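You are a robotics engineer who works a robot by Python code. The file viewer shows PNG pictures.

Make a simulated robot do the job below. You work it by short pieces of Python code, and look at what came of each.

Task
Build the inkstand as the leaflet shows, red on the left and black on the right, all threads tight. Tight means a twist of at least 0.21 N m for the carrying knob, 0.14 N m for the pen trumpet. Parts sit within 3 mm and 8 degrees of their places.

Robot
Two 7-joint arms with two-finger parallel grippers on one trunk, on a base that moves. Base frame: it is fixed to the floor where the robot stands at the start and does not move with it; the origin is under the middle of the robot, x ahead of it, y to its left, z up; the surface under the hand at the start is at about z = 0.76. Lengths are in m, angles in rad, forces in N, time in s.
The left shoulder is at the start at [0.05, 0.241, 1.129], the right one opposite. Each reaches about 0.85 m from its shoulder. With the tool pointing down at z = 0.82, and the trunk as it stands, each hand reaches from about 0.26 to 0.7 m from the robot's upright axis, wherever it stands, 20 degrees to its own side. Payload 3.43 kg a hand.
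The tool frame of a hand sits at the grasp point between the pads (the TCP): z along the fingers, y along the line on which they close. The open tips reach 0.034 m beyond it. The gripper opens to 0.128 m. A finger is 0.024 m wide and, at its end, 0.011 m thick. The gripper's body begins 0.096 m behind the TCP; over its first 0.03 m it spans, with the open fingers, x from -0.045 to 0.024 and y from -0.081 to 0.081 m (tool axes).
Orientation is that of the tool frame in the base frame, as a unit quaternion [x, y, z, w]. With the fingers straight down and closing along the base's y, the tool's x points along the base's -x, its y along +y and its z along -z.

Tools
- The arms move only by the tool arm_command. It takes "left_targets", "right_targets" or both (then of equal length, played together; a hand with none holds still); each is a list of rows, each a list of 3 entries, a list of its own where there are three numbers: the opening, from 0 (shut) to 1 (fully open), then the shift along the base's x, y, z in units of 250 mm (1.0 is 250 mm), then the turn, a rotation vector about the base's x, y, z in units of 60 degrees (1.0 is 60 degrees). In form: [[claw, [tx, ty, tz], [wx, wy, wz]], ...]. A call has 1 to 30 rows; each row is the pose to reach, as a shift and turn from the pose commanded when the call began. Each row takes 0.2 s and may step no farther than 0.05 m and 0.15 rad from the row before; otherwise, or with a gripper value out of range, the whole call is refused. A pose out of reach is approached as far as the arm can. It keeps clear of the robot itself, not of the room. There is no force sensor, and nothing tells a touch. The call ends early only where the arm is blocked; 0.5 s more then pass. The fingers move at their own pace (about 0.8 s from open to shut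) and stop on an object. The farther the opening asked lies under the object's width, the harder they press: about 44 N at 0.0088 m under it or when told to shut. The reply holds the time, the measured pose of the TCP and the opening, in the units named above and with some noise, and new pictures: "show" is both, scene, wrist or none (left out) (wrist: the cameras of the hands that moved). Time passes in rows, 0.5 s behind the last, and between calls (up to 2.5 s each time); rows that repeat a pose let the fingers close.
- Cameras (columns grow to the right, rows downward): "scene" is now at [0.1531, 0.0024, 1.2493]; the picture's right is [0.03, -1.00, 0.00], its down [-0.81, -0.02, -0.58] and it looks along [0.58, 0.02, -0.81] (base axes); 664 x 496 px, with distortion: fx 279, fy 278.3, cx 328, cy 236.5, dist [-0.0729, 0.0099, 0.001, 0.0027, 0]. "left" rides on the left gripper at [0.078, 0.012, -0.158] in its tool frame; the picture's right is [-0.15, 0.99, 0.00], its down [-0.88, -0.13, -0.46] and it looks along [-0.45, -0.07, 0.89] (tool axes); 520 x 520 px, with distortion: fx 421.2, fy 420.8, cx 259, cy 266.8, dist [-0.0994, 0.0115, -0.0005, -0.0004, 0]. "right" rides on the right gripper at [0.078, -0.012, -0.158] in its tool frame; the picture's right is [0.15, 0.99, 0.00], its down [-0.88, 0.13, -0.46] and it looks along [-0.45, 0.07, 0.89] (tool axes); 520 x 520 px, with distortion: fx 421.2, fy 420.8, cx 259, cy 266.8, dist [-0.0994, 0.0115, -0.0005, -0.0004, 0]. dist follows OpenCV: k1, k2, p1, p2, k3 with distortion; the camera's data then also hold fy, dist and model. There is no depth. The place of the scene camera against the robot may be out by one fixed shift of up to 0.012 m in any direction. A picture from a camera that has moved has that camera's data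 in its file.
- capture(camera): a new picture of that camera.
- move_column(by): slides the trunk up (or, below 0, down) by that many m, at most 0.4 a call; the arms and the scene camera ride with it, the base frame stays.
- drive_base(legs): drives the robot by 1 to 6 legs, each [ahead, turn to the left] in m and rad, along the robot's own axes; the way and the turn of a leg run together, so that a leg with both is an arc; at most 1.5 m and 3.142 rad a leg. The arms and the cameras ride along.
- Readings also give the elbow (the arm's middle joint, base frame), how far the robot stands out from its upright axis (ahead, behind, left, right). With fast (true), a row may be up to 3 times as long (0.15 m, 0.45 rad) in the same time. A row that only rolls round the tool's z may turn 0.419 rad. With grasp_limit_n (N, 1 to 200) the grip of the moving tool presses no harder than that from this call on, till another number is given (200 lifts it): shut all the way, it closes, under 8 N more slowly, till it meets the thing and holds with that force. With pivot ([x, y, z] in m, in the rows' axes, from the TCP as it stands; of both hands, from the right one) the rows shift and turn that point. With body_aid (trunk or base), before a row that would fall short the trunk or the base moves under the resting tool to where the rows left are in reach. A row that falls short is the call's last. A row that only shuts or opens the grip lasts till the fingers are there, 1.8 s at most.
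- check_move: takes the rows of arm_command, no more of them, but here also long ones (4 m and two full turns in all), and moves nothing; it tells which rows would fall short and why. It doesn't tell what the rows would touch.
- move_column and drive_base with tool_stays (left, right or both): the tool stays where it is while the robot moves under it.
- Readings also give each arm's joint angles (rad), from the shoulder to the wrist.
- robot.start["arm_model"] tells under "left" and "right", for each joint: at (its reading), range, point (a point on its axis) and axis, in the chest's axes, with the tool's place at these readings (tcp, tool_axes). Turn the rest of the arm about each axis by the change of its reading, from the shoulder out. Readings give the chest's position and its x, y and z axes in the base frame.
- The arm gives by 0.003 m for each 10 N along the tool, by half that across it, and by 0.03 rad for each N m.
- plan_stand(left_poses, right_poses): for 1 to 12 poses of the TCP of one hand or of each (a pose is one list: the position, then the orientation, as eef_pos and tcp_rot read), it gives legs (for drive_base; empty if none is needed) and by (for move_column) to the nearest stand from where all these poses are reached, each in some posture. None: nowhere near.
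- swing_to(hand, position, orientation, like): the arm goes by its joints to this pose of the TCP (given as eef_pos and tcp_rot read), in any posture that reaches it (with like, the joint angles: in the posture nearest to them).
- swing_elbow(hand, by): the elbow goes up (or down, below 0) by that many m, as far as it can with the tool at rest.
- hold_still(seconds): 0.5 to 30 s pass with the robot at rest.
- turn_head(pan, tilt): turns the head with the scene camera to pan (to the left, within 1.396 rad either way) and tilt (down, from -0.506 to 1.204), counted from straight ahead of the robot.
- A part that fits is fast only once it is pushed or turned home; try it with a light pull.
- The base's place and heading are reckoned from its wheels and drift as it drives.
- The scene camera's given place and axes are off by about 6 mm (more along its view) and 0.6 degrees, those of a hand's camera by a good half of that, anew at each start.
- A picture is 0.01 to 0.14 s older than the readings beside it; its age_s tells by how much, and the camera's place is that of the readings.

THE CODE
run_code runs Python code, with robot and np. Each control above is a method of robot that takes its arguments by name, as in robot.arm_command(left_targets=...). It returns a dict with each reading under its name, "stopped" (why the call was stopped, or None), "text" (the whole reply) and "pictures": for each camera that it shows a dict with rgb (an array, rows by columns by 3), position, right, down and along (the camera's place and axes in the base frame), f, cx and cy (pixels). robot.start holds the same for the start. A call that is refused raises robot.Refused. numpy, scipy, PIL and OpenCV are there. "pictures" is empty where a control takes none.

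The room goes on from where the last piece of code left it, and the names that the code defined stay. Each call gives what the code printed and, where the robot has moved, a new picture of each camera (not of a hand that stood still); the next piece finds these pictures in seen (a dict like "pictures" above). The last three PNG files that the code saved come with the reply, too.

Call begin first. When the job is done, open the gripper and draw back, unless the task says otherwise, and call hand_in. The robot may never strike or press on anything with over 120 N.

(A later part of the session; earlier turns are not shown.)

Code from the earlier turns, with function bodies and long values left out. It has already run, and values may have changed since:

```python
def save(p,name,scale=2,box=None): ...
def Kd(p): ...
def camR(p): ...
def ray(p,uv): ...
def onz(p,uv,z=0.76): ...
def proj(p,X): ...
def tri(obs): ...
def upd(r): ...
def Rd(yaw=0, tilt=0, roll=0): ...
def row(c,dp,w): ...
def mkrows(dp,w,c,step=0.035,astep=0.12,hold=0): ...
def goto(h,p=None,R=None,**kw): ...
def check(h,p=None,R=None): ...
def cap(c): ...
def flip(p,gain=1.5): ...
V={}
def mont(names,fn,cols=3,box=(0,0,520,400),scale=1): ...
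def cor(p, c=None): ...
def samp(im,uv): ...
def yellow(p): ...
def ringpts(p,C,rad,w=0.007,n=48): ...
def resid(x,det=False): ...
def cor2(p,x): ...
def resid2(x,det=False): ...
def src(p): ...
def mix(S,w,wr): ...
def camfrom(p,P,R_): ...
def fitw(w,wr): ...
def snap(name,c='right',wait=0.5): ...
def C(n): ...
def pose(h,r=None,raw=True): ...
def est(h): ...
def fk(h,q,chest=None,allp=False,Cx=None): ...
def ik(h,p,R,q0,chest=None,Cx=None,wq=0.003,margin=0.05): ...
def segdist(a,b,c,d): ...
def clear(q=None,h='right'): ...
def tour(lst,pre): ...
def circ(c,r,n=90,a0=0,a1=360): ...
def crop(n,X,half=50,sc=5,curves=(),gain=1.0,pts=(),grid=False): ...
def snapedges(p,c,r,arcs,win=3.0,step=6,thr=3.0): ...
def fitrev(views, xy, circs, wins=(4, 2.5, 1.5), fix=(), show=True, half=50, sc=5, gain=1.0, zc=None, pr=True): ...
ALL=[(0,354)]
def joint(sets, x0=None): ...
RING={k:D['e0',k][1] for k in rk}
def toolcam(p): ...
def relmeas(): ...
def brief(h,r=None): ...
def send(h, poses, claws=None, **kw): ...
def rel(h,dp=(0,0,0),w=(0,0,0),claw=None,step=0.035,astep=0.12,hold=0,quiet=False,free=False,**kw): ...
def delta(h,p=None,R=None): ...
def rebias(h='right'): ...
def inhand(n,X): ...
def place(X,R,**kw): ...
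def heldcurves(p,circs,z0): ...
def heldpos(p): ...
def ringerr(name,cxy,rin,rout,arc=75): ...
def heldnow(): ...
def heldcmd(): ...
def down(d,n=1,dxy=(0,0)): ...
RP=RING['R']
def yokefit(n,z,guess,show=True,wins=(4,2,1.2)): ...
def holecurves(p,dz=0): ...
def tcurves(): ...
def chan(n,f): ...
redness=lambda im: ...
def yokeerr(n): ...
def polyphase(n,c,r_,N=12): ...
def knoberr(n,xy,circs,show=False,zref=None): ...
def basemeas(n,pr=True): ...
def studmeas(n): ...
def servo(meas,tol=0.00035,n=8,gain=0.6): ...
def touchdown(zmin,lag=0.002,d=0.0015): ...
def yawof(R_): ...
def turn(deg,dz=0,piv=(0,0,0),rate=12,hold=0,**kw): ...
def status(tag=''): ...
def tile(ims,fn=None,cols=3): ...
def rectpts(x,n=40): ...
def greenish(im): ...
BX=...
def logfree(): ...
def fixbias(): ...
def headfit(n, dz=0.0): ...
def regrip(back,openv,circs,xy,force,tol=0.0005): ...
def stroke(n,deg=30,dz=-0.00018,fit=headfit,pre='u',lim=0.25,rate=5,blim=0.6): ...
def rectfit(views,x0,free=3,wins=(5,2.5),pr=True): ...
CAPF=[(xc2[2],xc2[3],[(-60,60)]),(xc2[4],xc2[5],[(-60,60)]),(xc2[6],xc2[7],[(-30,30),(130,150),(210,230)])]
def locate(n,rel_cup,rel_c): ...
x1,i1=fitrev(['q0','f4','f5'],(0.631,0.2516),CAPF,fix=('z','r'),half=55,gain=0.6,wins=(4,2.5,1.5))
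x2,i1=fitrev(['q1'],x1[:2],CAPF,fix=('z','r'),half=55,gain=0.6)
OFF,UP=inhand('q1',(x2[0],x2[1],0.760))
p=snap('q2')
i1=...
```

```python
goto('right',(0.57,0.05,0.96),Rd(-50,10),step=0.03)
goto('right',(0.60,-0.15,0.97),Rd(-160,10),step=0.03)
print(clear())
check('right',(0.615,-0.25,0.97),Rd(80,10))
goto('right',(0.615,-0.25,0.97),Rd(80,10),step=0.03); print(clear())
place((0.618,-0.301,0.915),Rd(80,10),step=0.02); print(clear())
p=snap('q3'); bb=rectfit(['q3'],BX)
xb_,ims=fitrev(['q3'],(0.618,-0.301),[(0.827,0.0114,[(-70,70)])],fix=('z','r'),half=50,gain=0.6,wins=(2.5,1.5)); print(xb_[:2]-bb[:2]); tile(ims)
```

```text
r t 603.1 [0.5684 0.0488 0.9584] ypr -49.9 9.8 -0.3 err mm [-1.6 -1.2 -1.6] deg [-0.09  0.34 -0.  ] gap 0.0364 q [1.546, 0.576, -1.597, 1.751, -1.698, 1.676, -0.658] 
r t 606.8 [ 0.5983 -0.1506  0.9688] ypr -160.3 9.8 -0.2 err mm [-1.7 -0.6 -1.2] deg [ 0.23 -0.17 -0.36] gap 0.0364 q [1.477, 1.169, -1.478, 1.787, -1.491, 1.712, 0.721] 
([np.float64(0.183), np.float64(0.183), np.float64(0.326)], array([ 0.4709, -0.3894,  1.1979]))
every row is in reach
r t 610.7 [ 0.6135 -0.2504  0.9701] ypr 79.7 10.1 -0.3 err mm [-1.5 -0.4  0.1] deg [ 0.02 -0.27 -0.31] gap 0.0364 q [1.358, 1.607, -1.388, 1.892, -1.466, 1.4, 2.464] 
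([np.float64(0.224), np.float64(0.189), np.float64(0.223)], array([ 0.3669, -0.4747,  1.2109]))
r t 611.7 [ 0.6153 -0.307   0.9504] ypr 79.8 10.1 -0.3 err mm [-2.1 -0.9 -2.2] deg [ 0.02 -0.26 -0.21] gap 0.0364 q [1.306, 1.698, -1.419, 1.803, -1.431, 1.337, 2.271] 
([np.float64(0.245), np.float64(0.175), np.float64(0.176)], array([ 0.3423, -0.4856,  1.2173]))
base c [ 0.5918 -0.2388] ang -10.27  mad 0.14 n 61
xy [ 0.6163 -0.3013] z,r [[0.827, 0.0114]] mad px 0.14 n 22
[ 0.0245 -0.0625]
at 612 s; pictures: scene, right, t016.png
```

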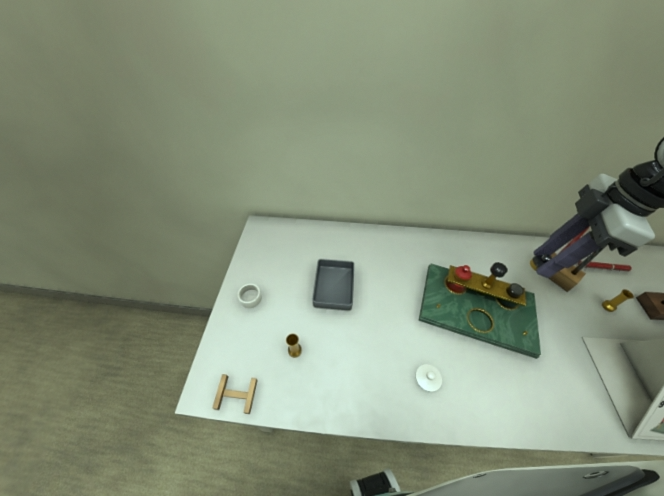

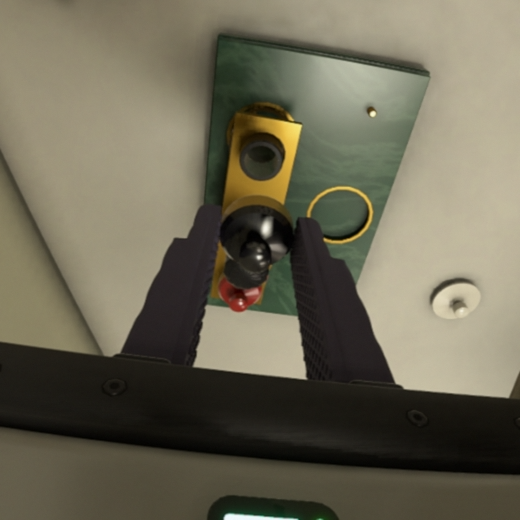

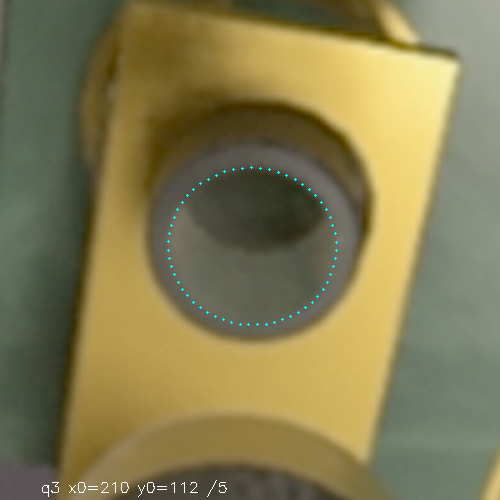

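```python
c,_=fitrev(['q3'],RING['cup'],[(0.7812,0.0254,ALL),(0.7812,0.0283,ALL)],fix=('z','r'),wins=(3,2.5,1.2),show=False); print(xb_[:2]-c[:2])
place((0.619,-0.301,0.87),Rd(80,10),step=0.012); print(clear())
place((0.619,-0.301,0.8335),Rd(80,10),step=0.012); print(clear())
servo(lambda n:locate(n,[0.0645,-0.0705],[0.0248,-0.0631]),tol=0.0005,n=10)
p=V['tmp']
tile([crop('tmp',heldpos(p),100,5,heldcurves(p,CAPF,0.760)[:1],gain=0.7)])
```

```text
xy [ 0.5521 -0.2309] z,r [[0.7812, 0.0254], [0.7812, 0.0283]] mad px 0.12 n 104
[ 0.0642 -0.0704]
r t 613.4 [ 0.6176 -0.3077  0.9066] ypr 79.9 10.0 -0.2 err mm [-0.8 -1.6 -1.1] deg [-0.02 -0.15 -0.12] gap 0.0364 q [1.232, 1.667, -1.485, 1.772, -1.452, 1.203, 2.253] 
([np.float64(0.236), np.float64(0.149), np.float64(0.17)], array([ 0.3509, -0.4822,  1.214 ]))
r t 614.6 [ 0.6162 -0.3076  0.8706] ypr 79.9 10.0 -0.3 err mm [-2.1 -1.5 -0.6] deg [-0.01 -0.26 -0.19] gap 0.0364 q [1.171, 1.635, -1.536, 1.742, -1.466, 1.093, 2.243] 
([np.float64(0.228), np.float64(0.129), np.float64(0.164)], array([ 0.3592, -0.4785,  1.2098]))
     by ring [ 0.6164 -0.301 ] by outline [ 0.6163 -0.3004] ang -10.34
  held [ 0.6167 -0.3019  0.8329] target [ 0.6164 -0.3007] err mm [-0.32  1.13]
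     by ring [ 0.6173 -0.3009] by outline [ 0.6172 -0.3006] ang -10.35
  held [ 0.6172 -0.3008  0.8329] target [ 0.6172 -0.3007] err mm [-0.02  0.01]
at 616 s; pictures: scene, right, t017.png
```

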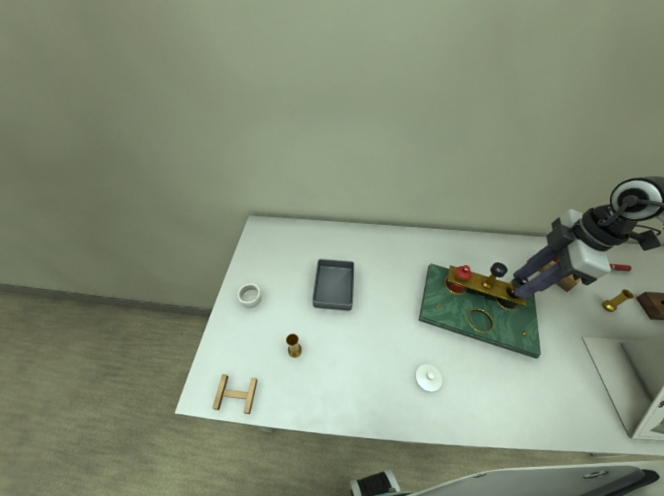

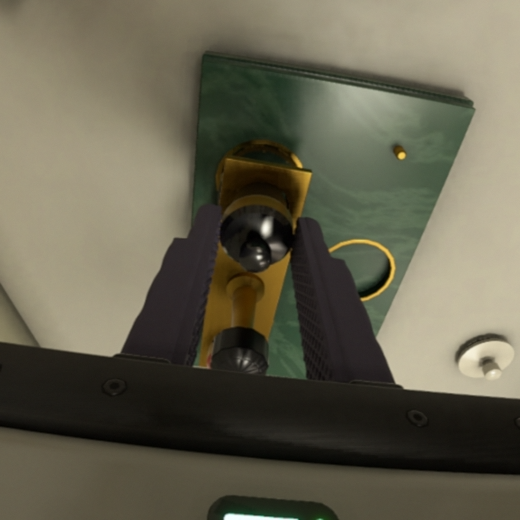

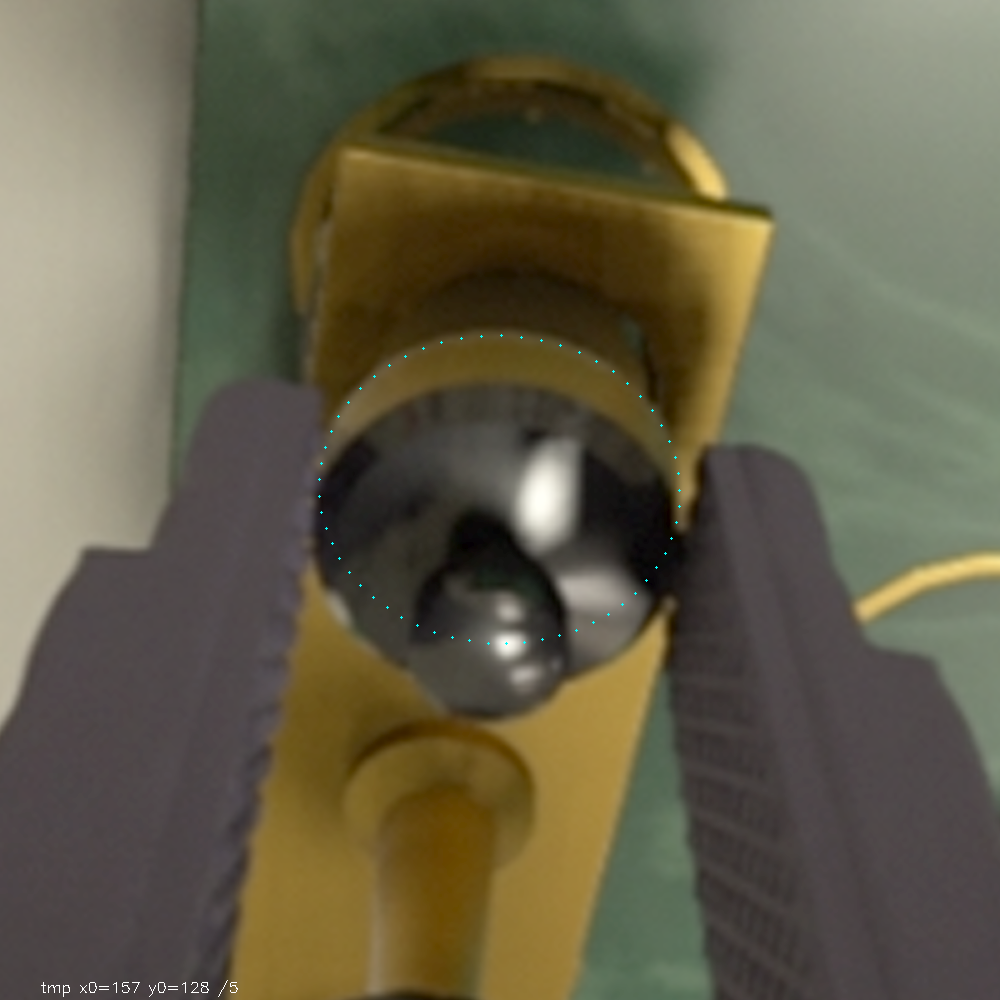

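```python
touchdown(0.812,lag=0.0015,d=0.0015)
p=snap('q4'); print(locate('q4',[0.0645,-0.0705],[0.0248,-0.0631]),clear())
tile([crop('q4',heldpos(p),70,5,heldcurves(p,CAPF,0.760)[:2],gain=0.7)])
```

```text
held [ 0.6169 -0.301   0.8317] cmd [ 0.6188 -0.3003  0.832 ] lag mm [-1.9 -0.7 -0.3] gap 0.0364
  held [ 0.6172 -0.3019  0.83  ] cmd [ 0.6188 -0.3003  0.8305] lag mm [-1.6 -1.6 -0.5] gap 0.0364
  held [ 0.6166 -0.3013  0.8277] cmd [ 0.6188 -0.3003  0.829 ] lag mm [-2.2 -0.9 -1.3] gap 0.0364
  held [ 0.6175 -0.3017  0.8266] cmd [ 0.6188 -0.3003  0.8275] lag mm [-1.3 -1.4 -0.9] gap 0.0364
  held [ 0.6174 -0.3007  0.8242] cmd [ 0.6188 -0.3003  0.826 ] lag mm [-1.4 -0.3 -1.8] gap 0.0364
  held [ 0.6165 -0.3008  0.8235] cmd [ 0.6188 -0.3003  0.8245] lag mm [-2.3 -0.5 -1. ] gap 0.0364
  held [ 0.6176 -0.3014  0.8225] cmd [ 0.6188 -0.3003  0.823 ] lag mm [-1.2 -1.  -0.5] gap 0.0364
  held [ 0.6177 -0.301   0.8211] cmd [ 0.6188 -0.3003  0.8215] lag mm [-1.1 -0.7 -0.4] gap 0.0364
  held [ 0.6171 -0.3013  0.82  ] cmd [ 0.6188 -0.3003  0.82  ] lag mm [-1.7 -0.9 -0. ] gap 0.0364
  held [ 0.617  -0.3008  0.8189] cmd [ 0.6188 -0.3003  0.8185] lag mm [-1.8 -0.4  0.4] gap 0.0364
  held [ 0.6183 -0.3007  0.8194] cmd [ 0.6188 -0.3003  0.817 ] lag mm [-0.5 -0.4  2.4] gap 0.0364
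     by ring [ 0.618  -0.3004] by outline [ 0.6177 -0.3007] ang -10.35
(array([ 0.618 , -0.3008,  0.8196]), array([ 0.6178, -0.3005])) ([np.float64(0.222), np.float64(0.123), np.float64(0.165)], array([ 0.3656, -0.4752,  1.208 ]))
at 622 s; pictures: scene, right, t018.png
```

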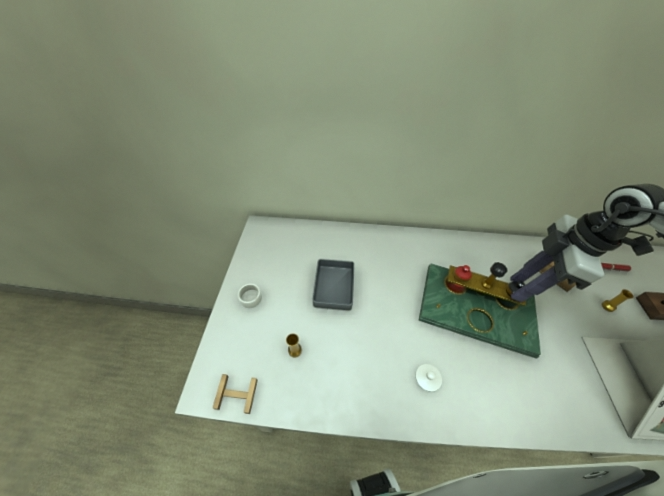

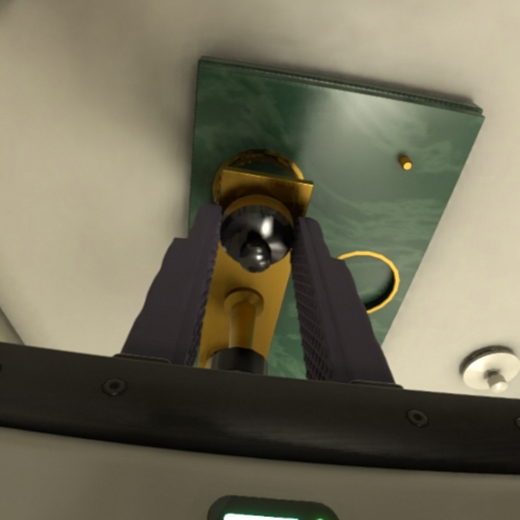

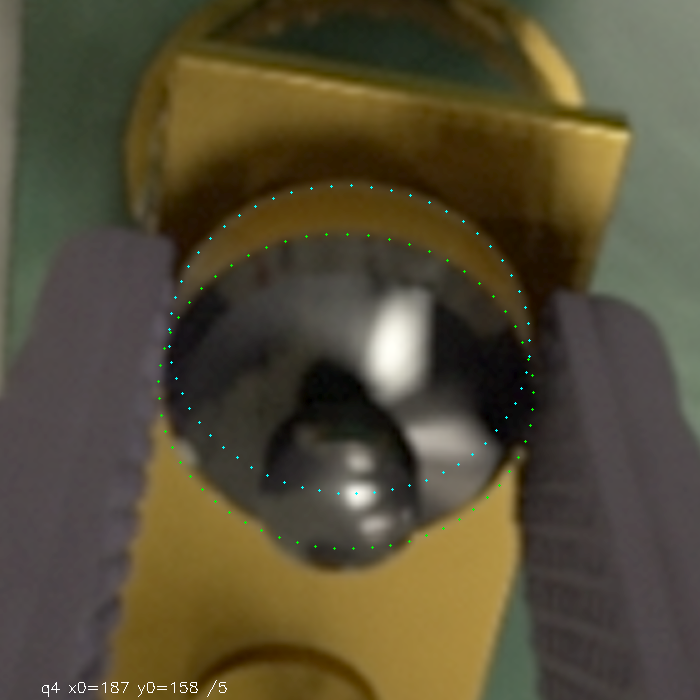

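```python
down(0.0015,1); down(-0.003,1)
rel('right',claw=0.5,hold=3,quiet=True)
rel('right',(0,0,0.02),step=0.007,quiet=True); rel('right',(0,0,0.09),step=0.02)
goto('right',(0.60,-0.22,0.97),Rd(-170,5),step=0.03); print(clear())
goto('right',(0.50,-0.02,0.96),Rd(-100,0),claw=0.8)
print(tri([(C('f2'),(369,69)),(C('f3'),(298,207)),(C('f5'),(45,86)),(C('f6'),(347,310))]))
n8=tour([((0.425,0.15,0.91),Rd(-100,0)),((0.42,0.15,0.90),Rd(-20,15)),((0.405,0.135,0.89),Rd(35,25))],'r')
tile([crop(n,(0.425,0.15,0.79),55,5,gain=0.7,grid=True) for n in n8+['f3','f6','o2']])
```

```text
held [ 0.6181 -0.3003  0.8184] cmd [ 0.6188 -0.3003  0.8155] lag mm [-0.7  0.1  2.9] gap 0.0365
  held [ 0.6179 -0.3005  0.8178] cmd [ 0.6188 -0.3003  0.8185] lag mm [-0.9 -0.2 -0.7] gap 0.0366
r t 626.5 [ 0.6164 -0.3046  0.9672] ypr 79.9 10.1 -0.3 err mm [-1.8  0.8  1.1] deg [ 0.06 -0.3  -0.19] gap 0.0642 q [1.258, 1.703, -1.326, 1.812, -1.417, 1.377, 2.283] 
r t 630.3 [ 0.5986 -0.2202  0.97  ] ypr -170.1 4.7 -0.1 err mm [-1.4 -0.2  0. ] deg [ 0.16 -0.25 -0.08] gap 0.0642 q [1.234, 1.407, -1.211, 1.887, -1.557, 1.672, 0.74] 
([np.float64(0.182), np.float64(0.179), np.float64(0.259)], array([ 0.4179, -0.4418,  1.1933]))
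r t 632.9 [ 0.4994 -0.0188  0.9592] ypr -100.2 -0.0 0.1 err mm [-0.6  1.2 -0.8] deg [-0.   -0.11 -0.22] gap 0.102 q [1.274, 0.887, -1.281, 2.155, -1.698, 1.719, 0.279] 
(array([0.4246, 0.1491, 0.822 ]), [array([-0.5,  0.1]), array([0.7, 0.4]), array([-0.6,  0.9]), array([-0.2, -0.6])])
r t 634.6 [0.4244 0.1505 0.9095] ypr -100.5 -0.0 0.1 err mm [-0.6  0.5 -0.5] deg [-0.01 -0.07 -0.54] gap 0.102 q [1.237, 0.276, -1.424, 1.829, -1.869, 1.702, 0.562] 
   clear ([np.float64(0.328), np.float64(0.334), np.float64(0.611)], array([ 0.5166, -0.1335,  1.1125]))
r t 637.7 [0.4198 0.1505 0.8994] ypr -20.0 15.0 -0.2 err mm [-0.2  0.5 -0.6] deg [-0.2   0.08 -0.08] gap 0.102 q [1.407, 0.134, -1.684, 1.843, -1.915, 1.7, -0.63] 
   clear ([np.float64(0.371), np.float64(0.391), np.float64(0.617)], array([ 0.5138, -0.0862,  1.1565]))
r t 640.0 [0.4042 0.1353 0.89  ] ypr 35.1 25.0 -0.2 err mm [-0.8  0.3  0. ] deg [-0.16 -0.14  0.  ] gap 0.102 q [1.522, 0.26, -1.929, 2.213, -2.262, 1.44, -1.232] 
   clear ([np.float64(0.357), np.float64(0.37), np.float64(0.567)], array([ 0.5292, -0.1228,  1.1875]))
at 640 s; pictures: scene, right, t019.png
```

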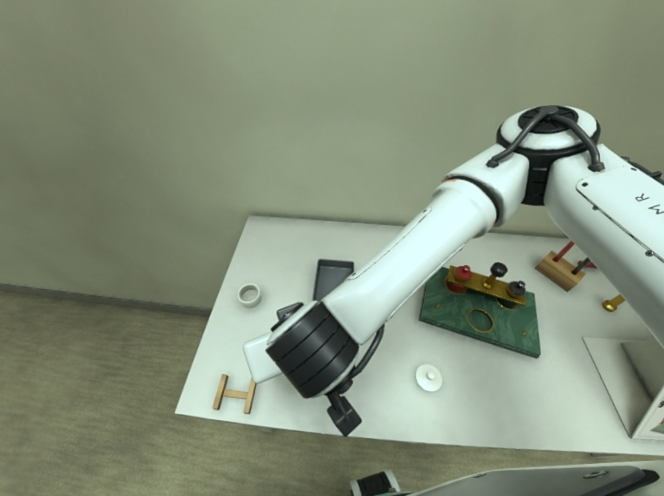

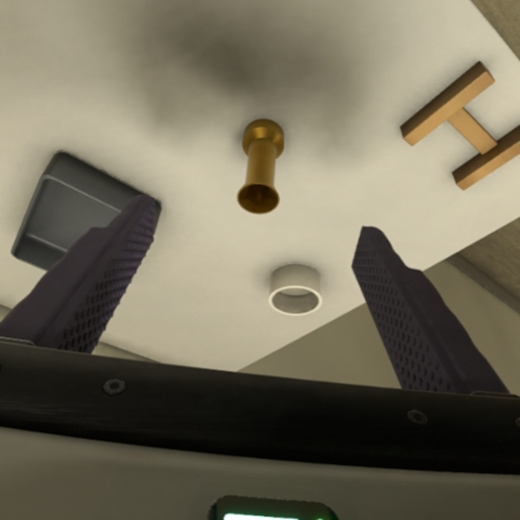

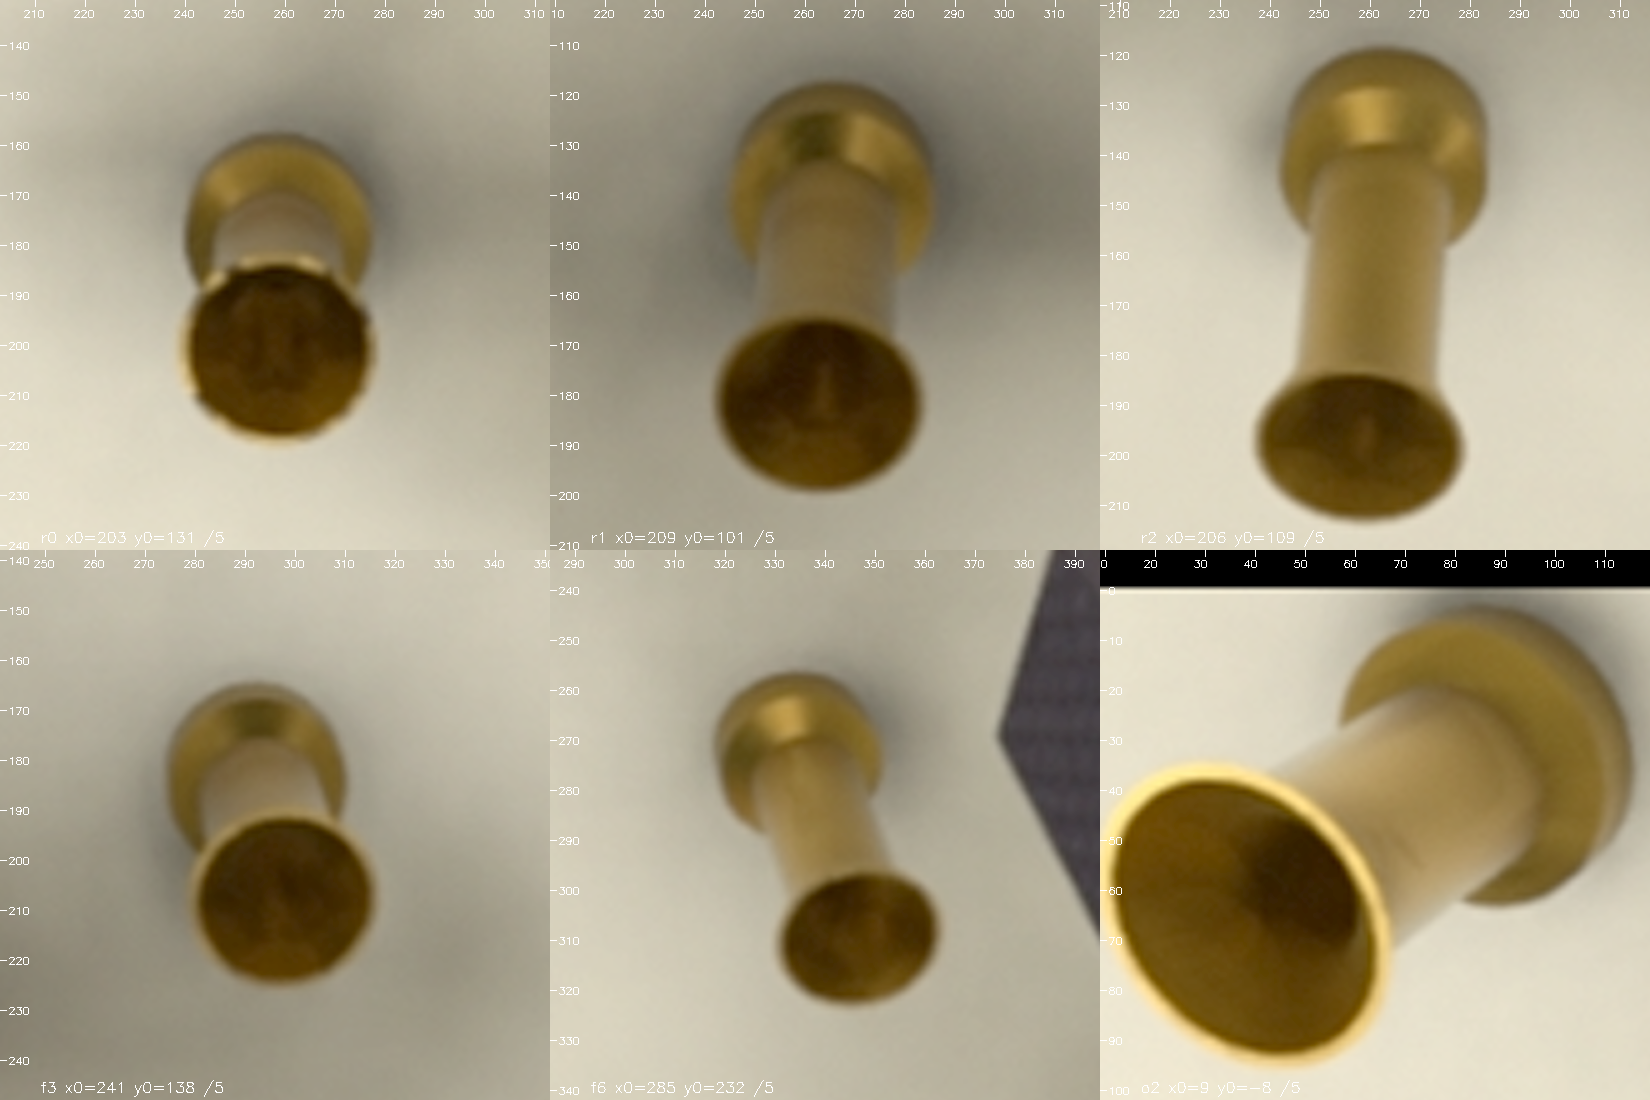

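```python
TR=[(0.822,0.0113,ALL),(0.760,0.0138,[(-70,70)]),(0.768,0.0138,[(-30,30),(95,115),(245,265)]),(0.774,0.009,[(-40,40)])]
xt,ims=fitrev(n8+['f3','f6','o2'],(0.4246,0.1491),TR,half=55,gain=0.7,wins=(3,2,1.2))
xt2,_=fitrev(n8+['f3','f6','o2'],(0.4246,0.1491),[(0.822,0.0127,[(90,270)])],half=55,gain=0.7,wins=(1.5,1.0))
tile(ims)
```

```text
xy [0.4255 0.1491] z,r [[0.8212, 0.0115], [0.7609, 0.0146], [0.7688, 0.014], [0.7741, 0.0086]] mad px 0.45 n 685
xy [0.4249 0.1493] z,r [[0.8224, 0.0117]] mad px 0.36 n 178
at 640 s; pictures: t020.png
```

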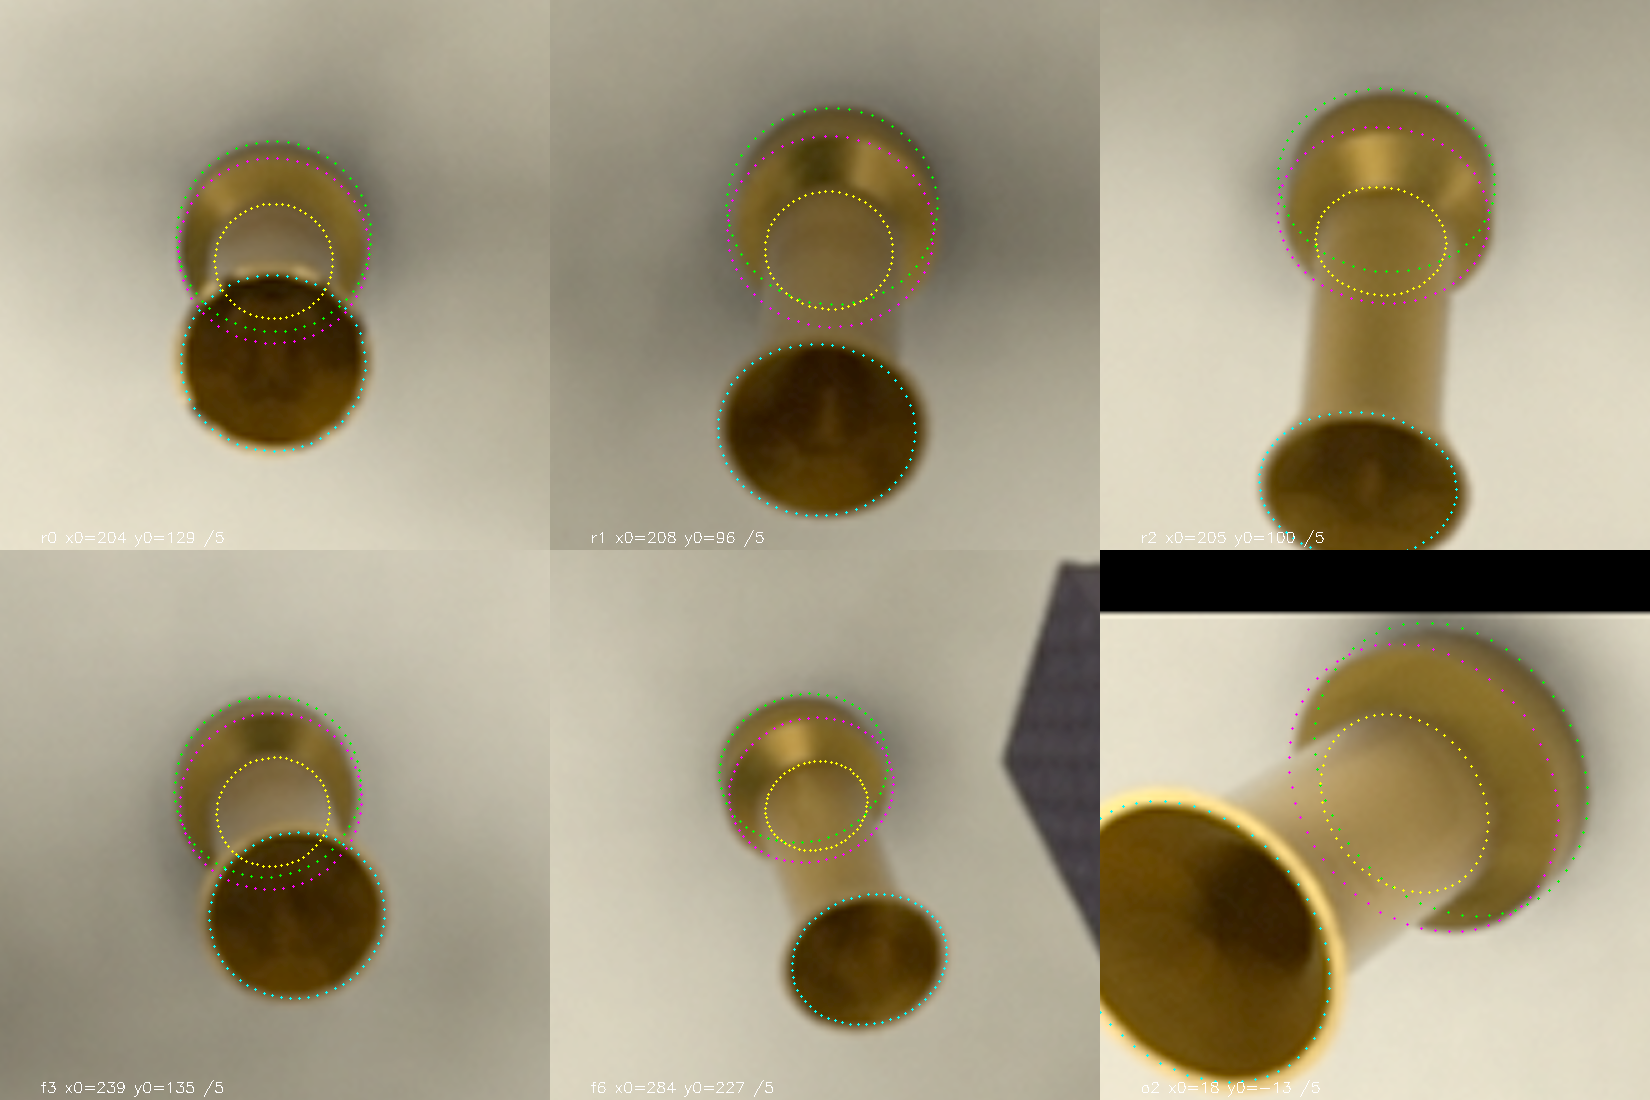

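```python
goto('right',(0.4255,0.149,0.89),Rd(-10,0),claw=0.42)
goto('right',(0.4255,0.149,0.83),Rd(-10,0),step=0.015)
goto('right',(0.4255,0.149,0.7975),Rd(-10,0),step=0.008)
TRF=[(0.7605,0.0141,[(-70,70)]),(0.7688,0.0140,[(-30,30),(85,115),(245,275)]),(0.8218,0.0115,ALL)]
servo(lambda n:knoberr(n,(0.425,0.1492),TRF,zref=0.766)[:2],tol=0.0005,n=6)
print(est('right')[0])
x1,i1=fitrev(['tmp'],(0.425,0.1492),TRF[:2],fix=('z','r'),half=70,gain=0.7)
x1,i2=fitrev(['tmp'],(0.425,0.1492),TRF[2:],fix=('z','r'),half=70,gain=0.7)
tile(i1+i2)
```

```text
r t 642.5 [0.4248 0.1485 0.8897] ypr -10.1 -0.1 -0.2 err mm [-0.7 -0.5 -0.3] deg [-0.24  0.1  -0.09] gap 0.0783 q [1.41, 0.286, -1.669, 1.815, -1.752, 1.473, -0.981] 
r t 644.1 [0.4256 0.1492 0.8283] ypr -10.3 0.0 -0.1 err mm [ 0.1  0.2 -1.7] deg [-0.14 -0.02 -0.29] gap 0.0544 q [1.312, 0.267, -1.749, 1.74, -1.862, 1.379, -0.998] 
r t 645.4 [0.4246 0.149  0.7974] ypr -10.2 0.0 -0.1 err mm [-0.9  0.  -0.1] deg [-0.08 -0.01 -0.16] gap 0.0544 q [1.26, 0.253, -1.787, 1.691, -1.915, 1.328, -1.012] 
  held [0.4244 0.1484 0.766 ] target [0.4251 0.1495] err mm [0.72 1.05]
  held [0.4251 0.1488 0.766 ] target [0.4246 0.1497] err mm [-0.57  0.86]
  held [0.4244 0.1488 0.766 ] target [0.425  0.1499] err mm [0.6  1.11]
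  held [0.4238 0.1491 0.766 ] target [0.4248 0.1493] err mm [0.93 0.13]
  held [0.4263 0.15   0.766 ] target [0.4251 0.1498] err mm [-1.19 -0.24]
  held [0.4254 0.1498 0.766 ] target [0.425  0.1498] err mm [-0.4  -0.01]
[0.4253 0.1501 0.7972]
xy [0.425  0.1497] z,r [[0.7605, 0.0141], [0.7688, 0.014]] mad px 0.14 n 47
xy [0.425  0.1499] z,r [[0.8218, 0.0115]] mad px 0.28 n 58
at 651 s; pictures: scene, right, t021.png
```

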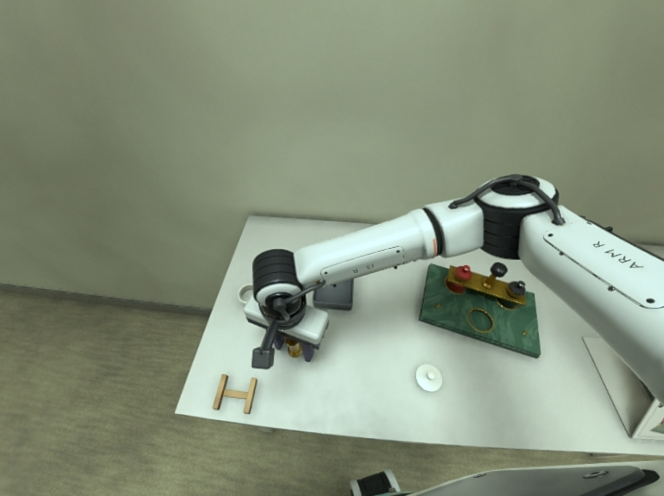

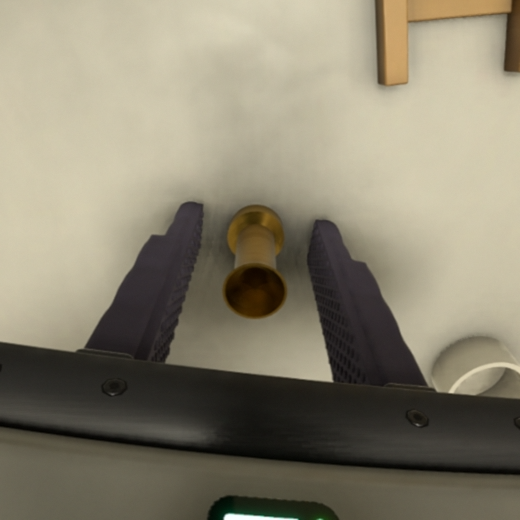

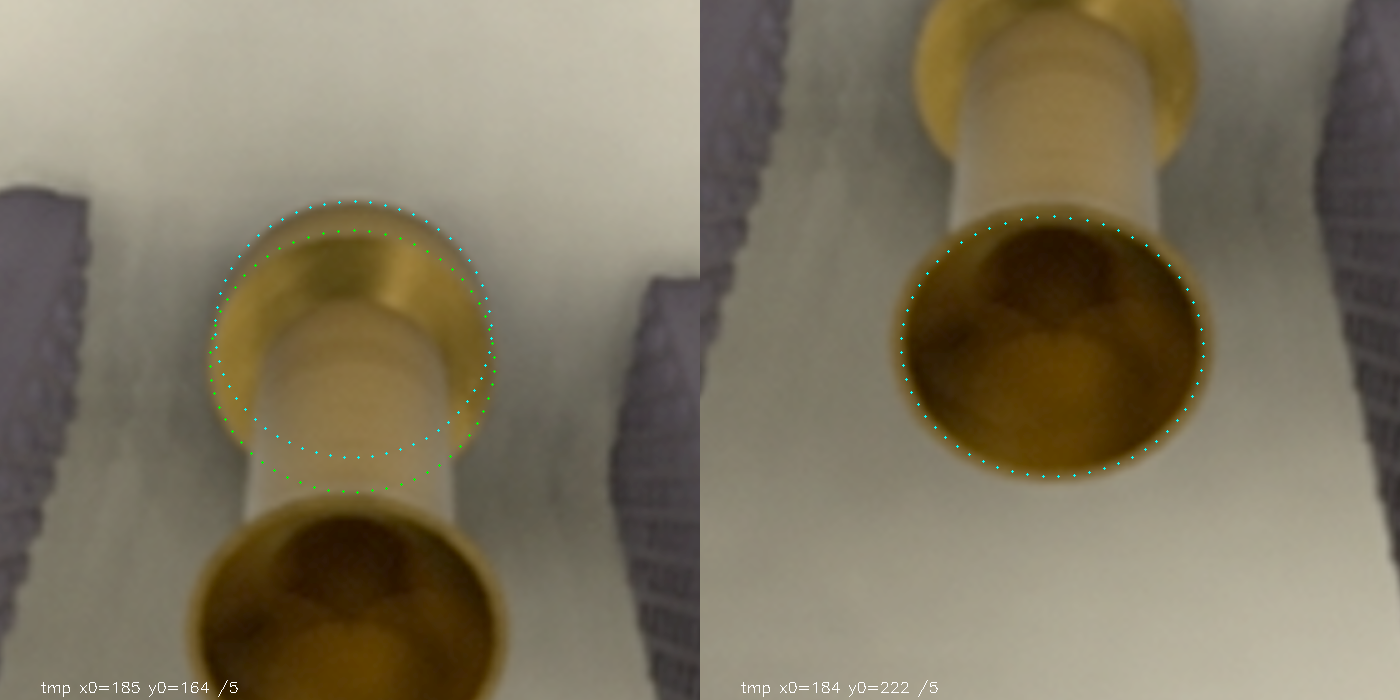

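```python
rel('right',(0,0,-0.0008))
rel('right',claw=0.0,hold=2,grasp_limit_n=15)
TRF=[(0.7605,0.0139,[(-70,70)]),(0.7685,0.0139,[(-30,30)]),(0.8218,0.0113,ALL)]
def trumpet_inhand(n,xy):
    xf,i1=fitrev([n],xy,TRF[:2],fix=('z','r'),half=55,gain=0.7); xm,i2=fitrev([n],xy,TRF[2:],fix=('z','r'),half=55,gain=0.7)
    print(inhand(n,(xf[0],xf[1],0.760)),inhand(n,(xm[0],xm[1],0.8218))[0])
    return inhand(n,((xf[0]+xm[0])/2,(xf[1]+xm[1])/2,0.760)),i1+i2
p=snap('r3'); (OFF,UP),ims=trumpet_inhand('r3',(0.425,0.1497))
rel('right',(0,0,0.02),step=0.007); rel('right',(0,0,0.11),step=0.025)
SLP=np.array([0.570,-0.140]); SRP=np.array([0.5365,-0.321])
place((SLP[0],SLP[1],0.89),Rd(-10,0),step=0.03)
place((SLP[0],SLP[1],0.86),Rd(-10,0),step=0.015)
p=snap('r4'); bb=rectfit(['r4'],BX)
st,i3=fitrev(['r4'],SLP,[(0.7901,0.0019,ALL)],fix=('z',),wins=(2.5,1.5,1),half=27,sc=10)
c,_=fitrev(['r4'],RING['cup'],[(0.7812,0.0254,ALL),(0.7812,0.0283,ALL)],fix=('z','r'),wins=(3,2.5,1.2),show=False); print(st[:2]-c[:2],st[:2]-bb[:2])
tile(ims+[crop('r4',heldpos(p)+[0,0,0.025],55,5,heldcurves(p,TRF,0.760),gain=0.7)]);tile(i3)
```

```text
r t 651.2 [0.4248 0.1515 0.7963] ypr -10.2 -0.0 -0.0 err mm [-1.   0.7 -0.4] deg [-0.03  0.04 -0.21] gap 0.0544 q [1.258, 0.246, -1.785, 1.679, -1.913, 1.326, -1.016] 
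r t 654.6 [0.4248 0.1513 0.7963] ypr -10.2 -0.0 -0.0 err mm [-1.   0.6 -0.4] deg [-0.03  0.04 -0.21] gap 0.0271 q [1.258, 0.246, -1.785, 1.679, -1.913, 1.326, -1.016] 
xy [0.4244 0.1507] z,r [[0.7605, 0.0139], [0.7685, 0.0139]] mad px 0.21 n 35
xy [0.4247 0.1499] z,r [[0.8218, 0.0113]] mad px 0.85 n 48
(array([0.0004, 0.0001, 0.0358]), array([ 0.0001, -0.0015, -1.    ])) [ 0.     -0.0007 -0.026 ]
r t 656.1 [0.4254 0.1518 0.8169] ypr -10.2 0.0 -0.0 err mm [-0.4  1.1  0.2] deg [-0.05 -0.   -0.19] gap 0.0271 q [1.293, 0.255, -1.761, 1.714, -1.881, 1.36, -1.007] 
r t 657.6 [0.4262 0.1504 0.9255] ypr -10.2 0.0 -0.1 err mm [ 0.4 -0.3 -1.2] deg [-0.1   0.01 -0.2 ] gap 0.0271 q [1.466, 0.288, -1.613, 1.834, -1.686, 1.529, -0.974] 
r t 660.2 [ 0.5721 -0.14    0.9233] ypr -10.2 -0.0 0.0 err mm [ 1.8 -0.2 -2.5] deg [ 0.03  0.03 -0.23] gap 0.0271 q [1.433, 1.274, -1.583, 2.047, -1.672, 1.461, -1.745] 
r t 661.1 [ 0.5701 -0.1405  0.8949] ypr -10.2 0.1 -0.1 err mm [-0.1 -0.6 -1. ] deg [-0.14 -0.04 -0.18] gap 0.0271 q [1.375, 1.26, -1.611, 2.033, -1.728, 1.398, -1.737] 
base c [ 0.5926 -0.2373] ang -10.57  mad 0.02 n 23
xy [ 0.5704 -0.1394] z,r [[0.7901, 0.002]] mad px 0.03 n 60
xy [ 0.5536 -0.2298] z,r [[0.7812, 0.0254], [0.7812, 0.0283]] mad px 0.12 n 120
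[0.0168 0.0904] [-0.0222  0.0979]
at 662 s; pictures: scene, right, t022.png, t023.png
```

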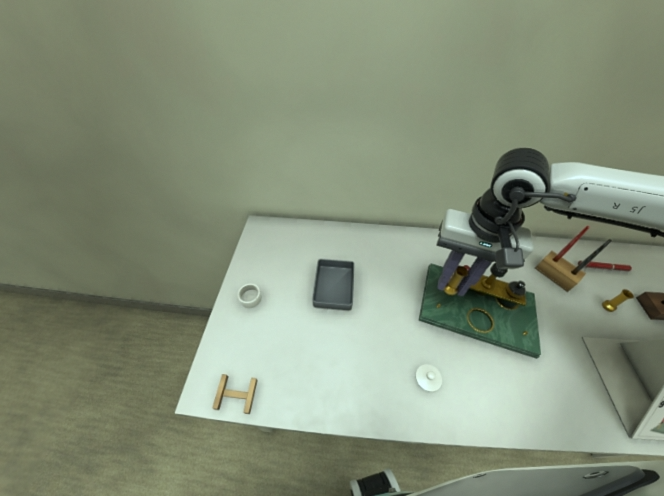

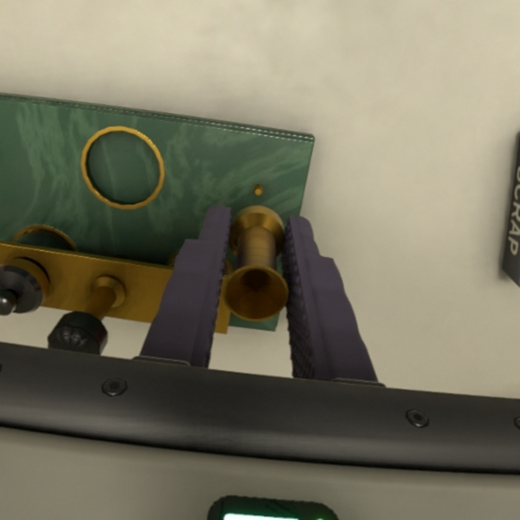

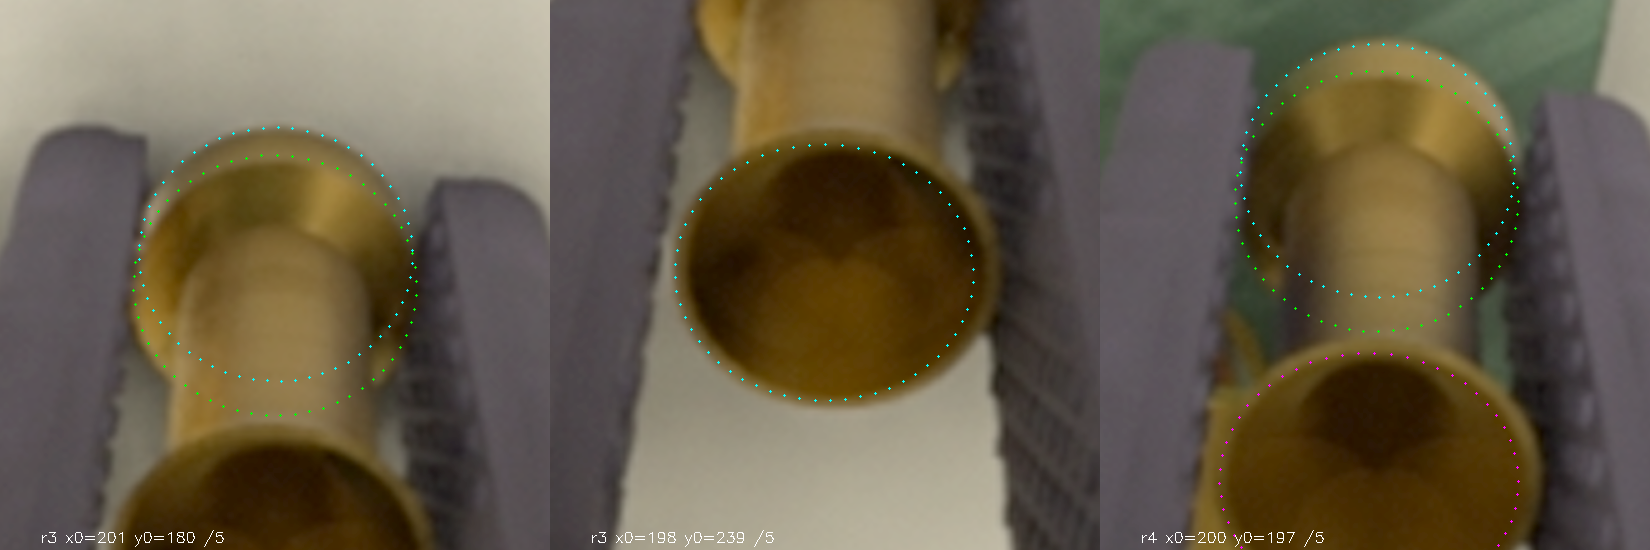

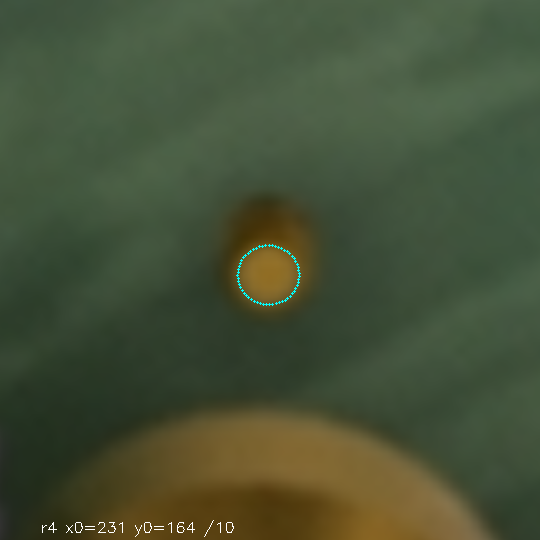

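```python
OFF=np.array([0.0005,0.0001,0.0358])
def locring(n,rel_cup,u0=None):
    c,_=fitrev([n],RING['cup'],[(0.7812,0.0254,ALL),(0.7812,0.0283,ALL)],fix=('z','r'),wins=(3,2.5,1.2),pr=False,show=False)
    b=rectfit([n],BX,pr=False)
    print('     ring',c[:2],'outline',b[:2],'%.2f'%np.degrees(b[2]))
    return heldpos(V[n]),c[:2]+rel_cup
place((SLP[0],SLP[1]+0.0005,0.7935),Rd(-10,0),step=0.012)
servo(lambda n:locring(n,[0.0168,0.0904]),tol=0.0004,n=12)
p=V['tmp']
tile([crop('tmp',heldpos(p),100,5,heldcurves(p,TRF,0.760)+[circ((SLP[0],SLP[1],0.79),0.003)],gain=0.7)])
```

```text
r t 663.2 [ 0.5697 -0.1395  0.8284] ypr -10.2 0.1 -0.1 err mm [-0.8  0.2 -0.9] deg [-0.13 -0.07 -0.23] gap 0.0271 q [1.314, 1.201, -1.744, 1.953, -1.824, 1.229, -1.719] 
     ring [ 0.5531 -0.2305] outline [ 0.5925 -0.2384] -10.51
  held [ 0.5693 -0.1397  0.7928] target [ 0.5699 -0.1401] err mm [ 0.54 -0.37]
     ring [ 0.5525 -0.23  ] outline [ 0.5926 -0.238 ] -10.50
  held [ 0.5689 -0.1404  0.7925] target [ 0.5693 -0.1396] err mm [0.41 0.76]
     ring [ 0.5524 -0.2302] outline [ 0.5925 -0.2385] -10.52
  held [ 0.5699 -0.1398  0.7922] target [ 0.5692 -0.1398] err mm [-0.73  0.01]
     ring [ 0.5526 -0.2298] outline [ 0.5926 -0.238 ] -10.48
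  held [ 0.5689 -0.1396  0.7921] target [ 0.5694 -0.1394] err mm [0.49 0.13]
     ring [ 0.5529 -0.2301] outline [ 0.5926 -0.2379] -10.47
  held [ 0.5701 -0.1395  0.7923] target [ 0.5697 -0.1397] err mm [-0.48 -0.21]
     ring [ 0.5529 -0.2302] outline [ 0.5926 -0.238 ] -10.49
  held [ 0.5702 -0.1395  0.7923] target [ 0.5697 -0.1398] err mm [-0.47 -0.26]
     ring [ 0.5529 -0.2296] outline [ 0.5926 -0.2376] -10.51
  held [ 0.5694 -0.1392  0.7926] target [ 0.5697 -0.1392] err mm [0.3  0.01]
at 670 s; pictures: scene, right, t024.png
```

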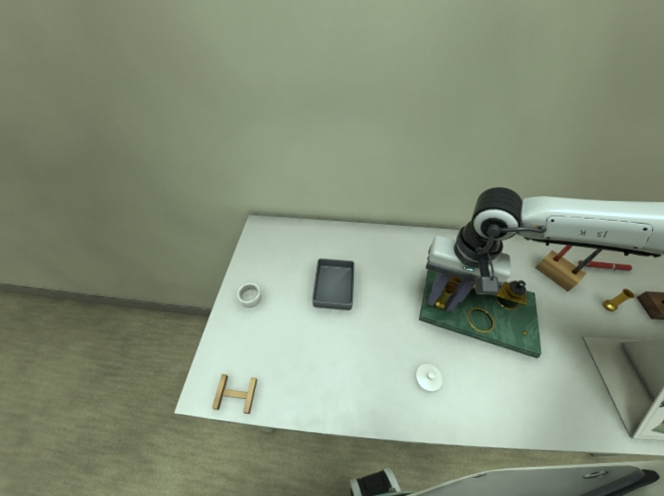

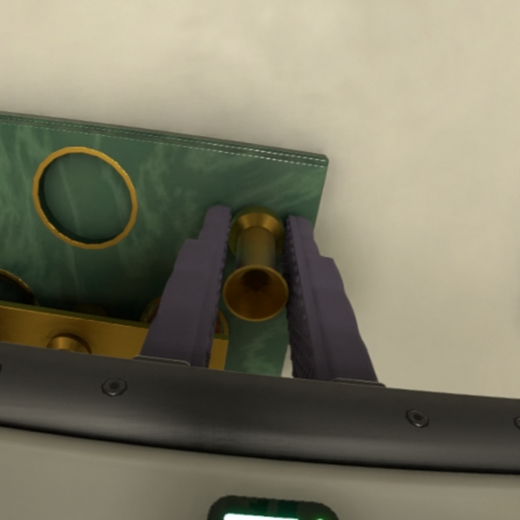

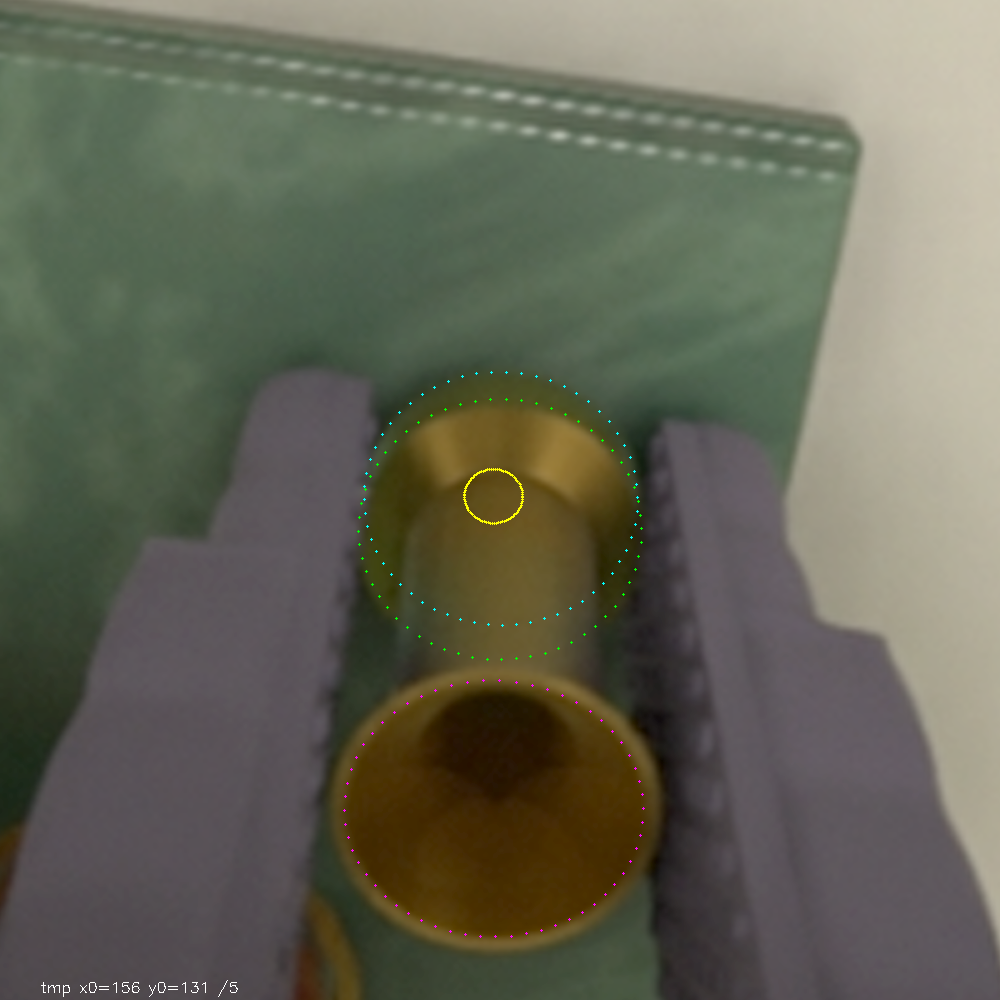

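```python
touchdown(0.780,lag=0.0014,d=0.0013)
p=snap('r5'); print(locring('r5',[0.0168,0.0904]))
tile([crop('r5',heldpos(p)+[0,0,0.02],80,5,heldcurves(p,TRF,0.760),gain=0.7)])
```

```text
held [ 0.5694 -0.1394  0.7909] cmd [ 0.5699 -0.1395  0.7922] lag mm [-0.5  0.1 -1.3] gap 0.0271
  held [ 0.5692 -0.1392  0.7898] cmd [ 0.5699 -0.1395  0.7909] lag mm [-0.7  0.3 -1.1] gap 0.0271
  held [ 0.5696 -0.1388  0.7884] cmd [ 0.5699 -0.1395  0.7896] lag mm [-0.2  0.6 -1.2] gap 0.0271
  held [ 0.569  -0.1398  0.7864] cmd [ 0.5699 -0.1395  0.7883] lag mm [-0.9 -0.4 -1.9] gap 0.0271
  held [ 0.5692 -0.1394  0.7861] cmd [ 0.5699 -0.1395  0.787 ] lag mm [-0.6  0.  -0.9] gap 0.0272
  held [ 0.5692 -0.1394  0.7861] cmd [ 0.5699 -0.1395  0.7857] lag mm [-0.7  0.   0.4] gap 0.0271
  held [ 0.5692 -0.1399  0.7862] cmd [ 0.5699 -0.1395  0.7844] lag mm [-0.6 -0.4  1.8] gap 0.0271
     ring [ 0.5527 -0.2299] outline [ 0.5925 -0.2382] -10.55
(array([ 0.5691, -0.1398,  0.7861]), array([ 0.5695, -0.1395]))
at 673 s; pictures: scene, right, t025.png
```

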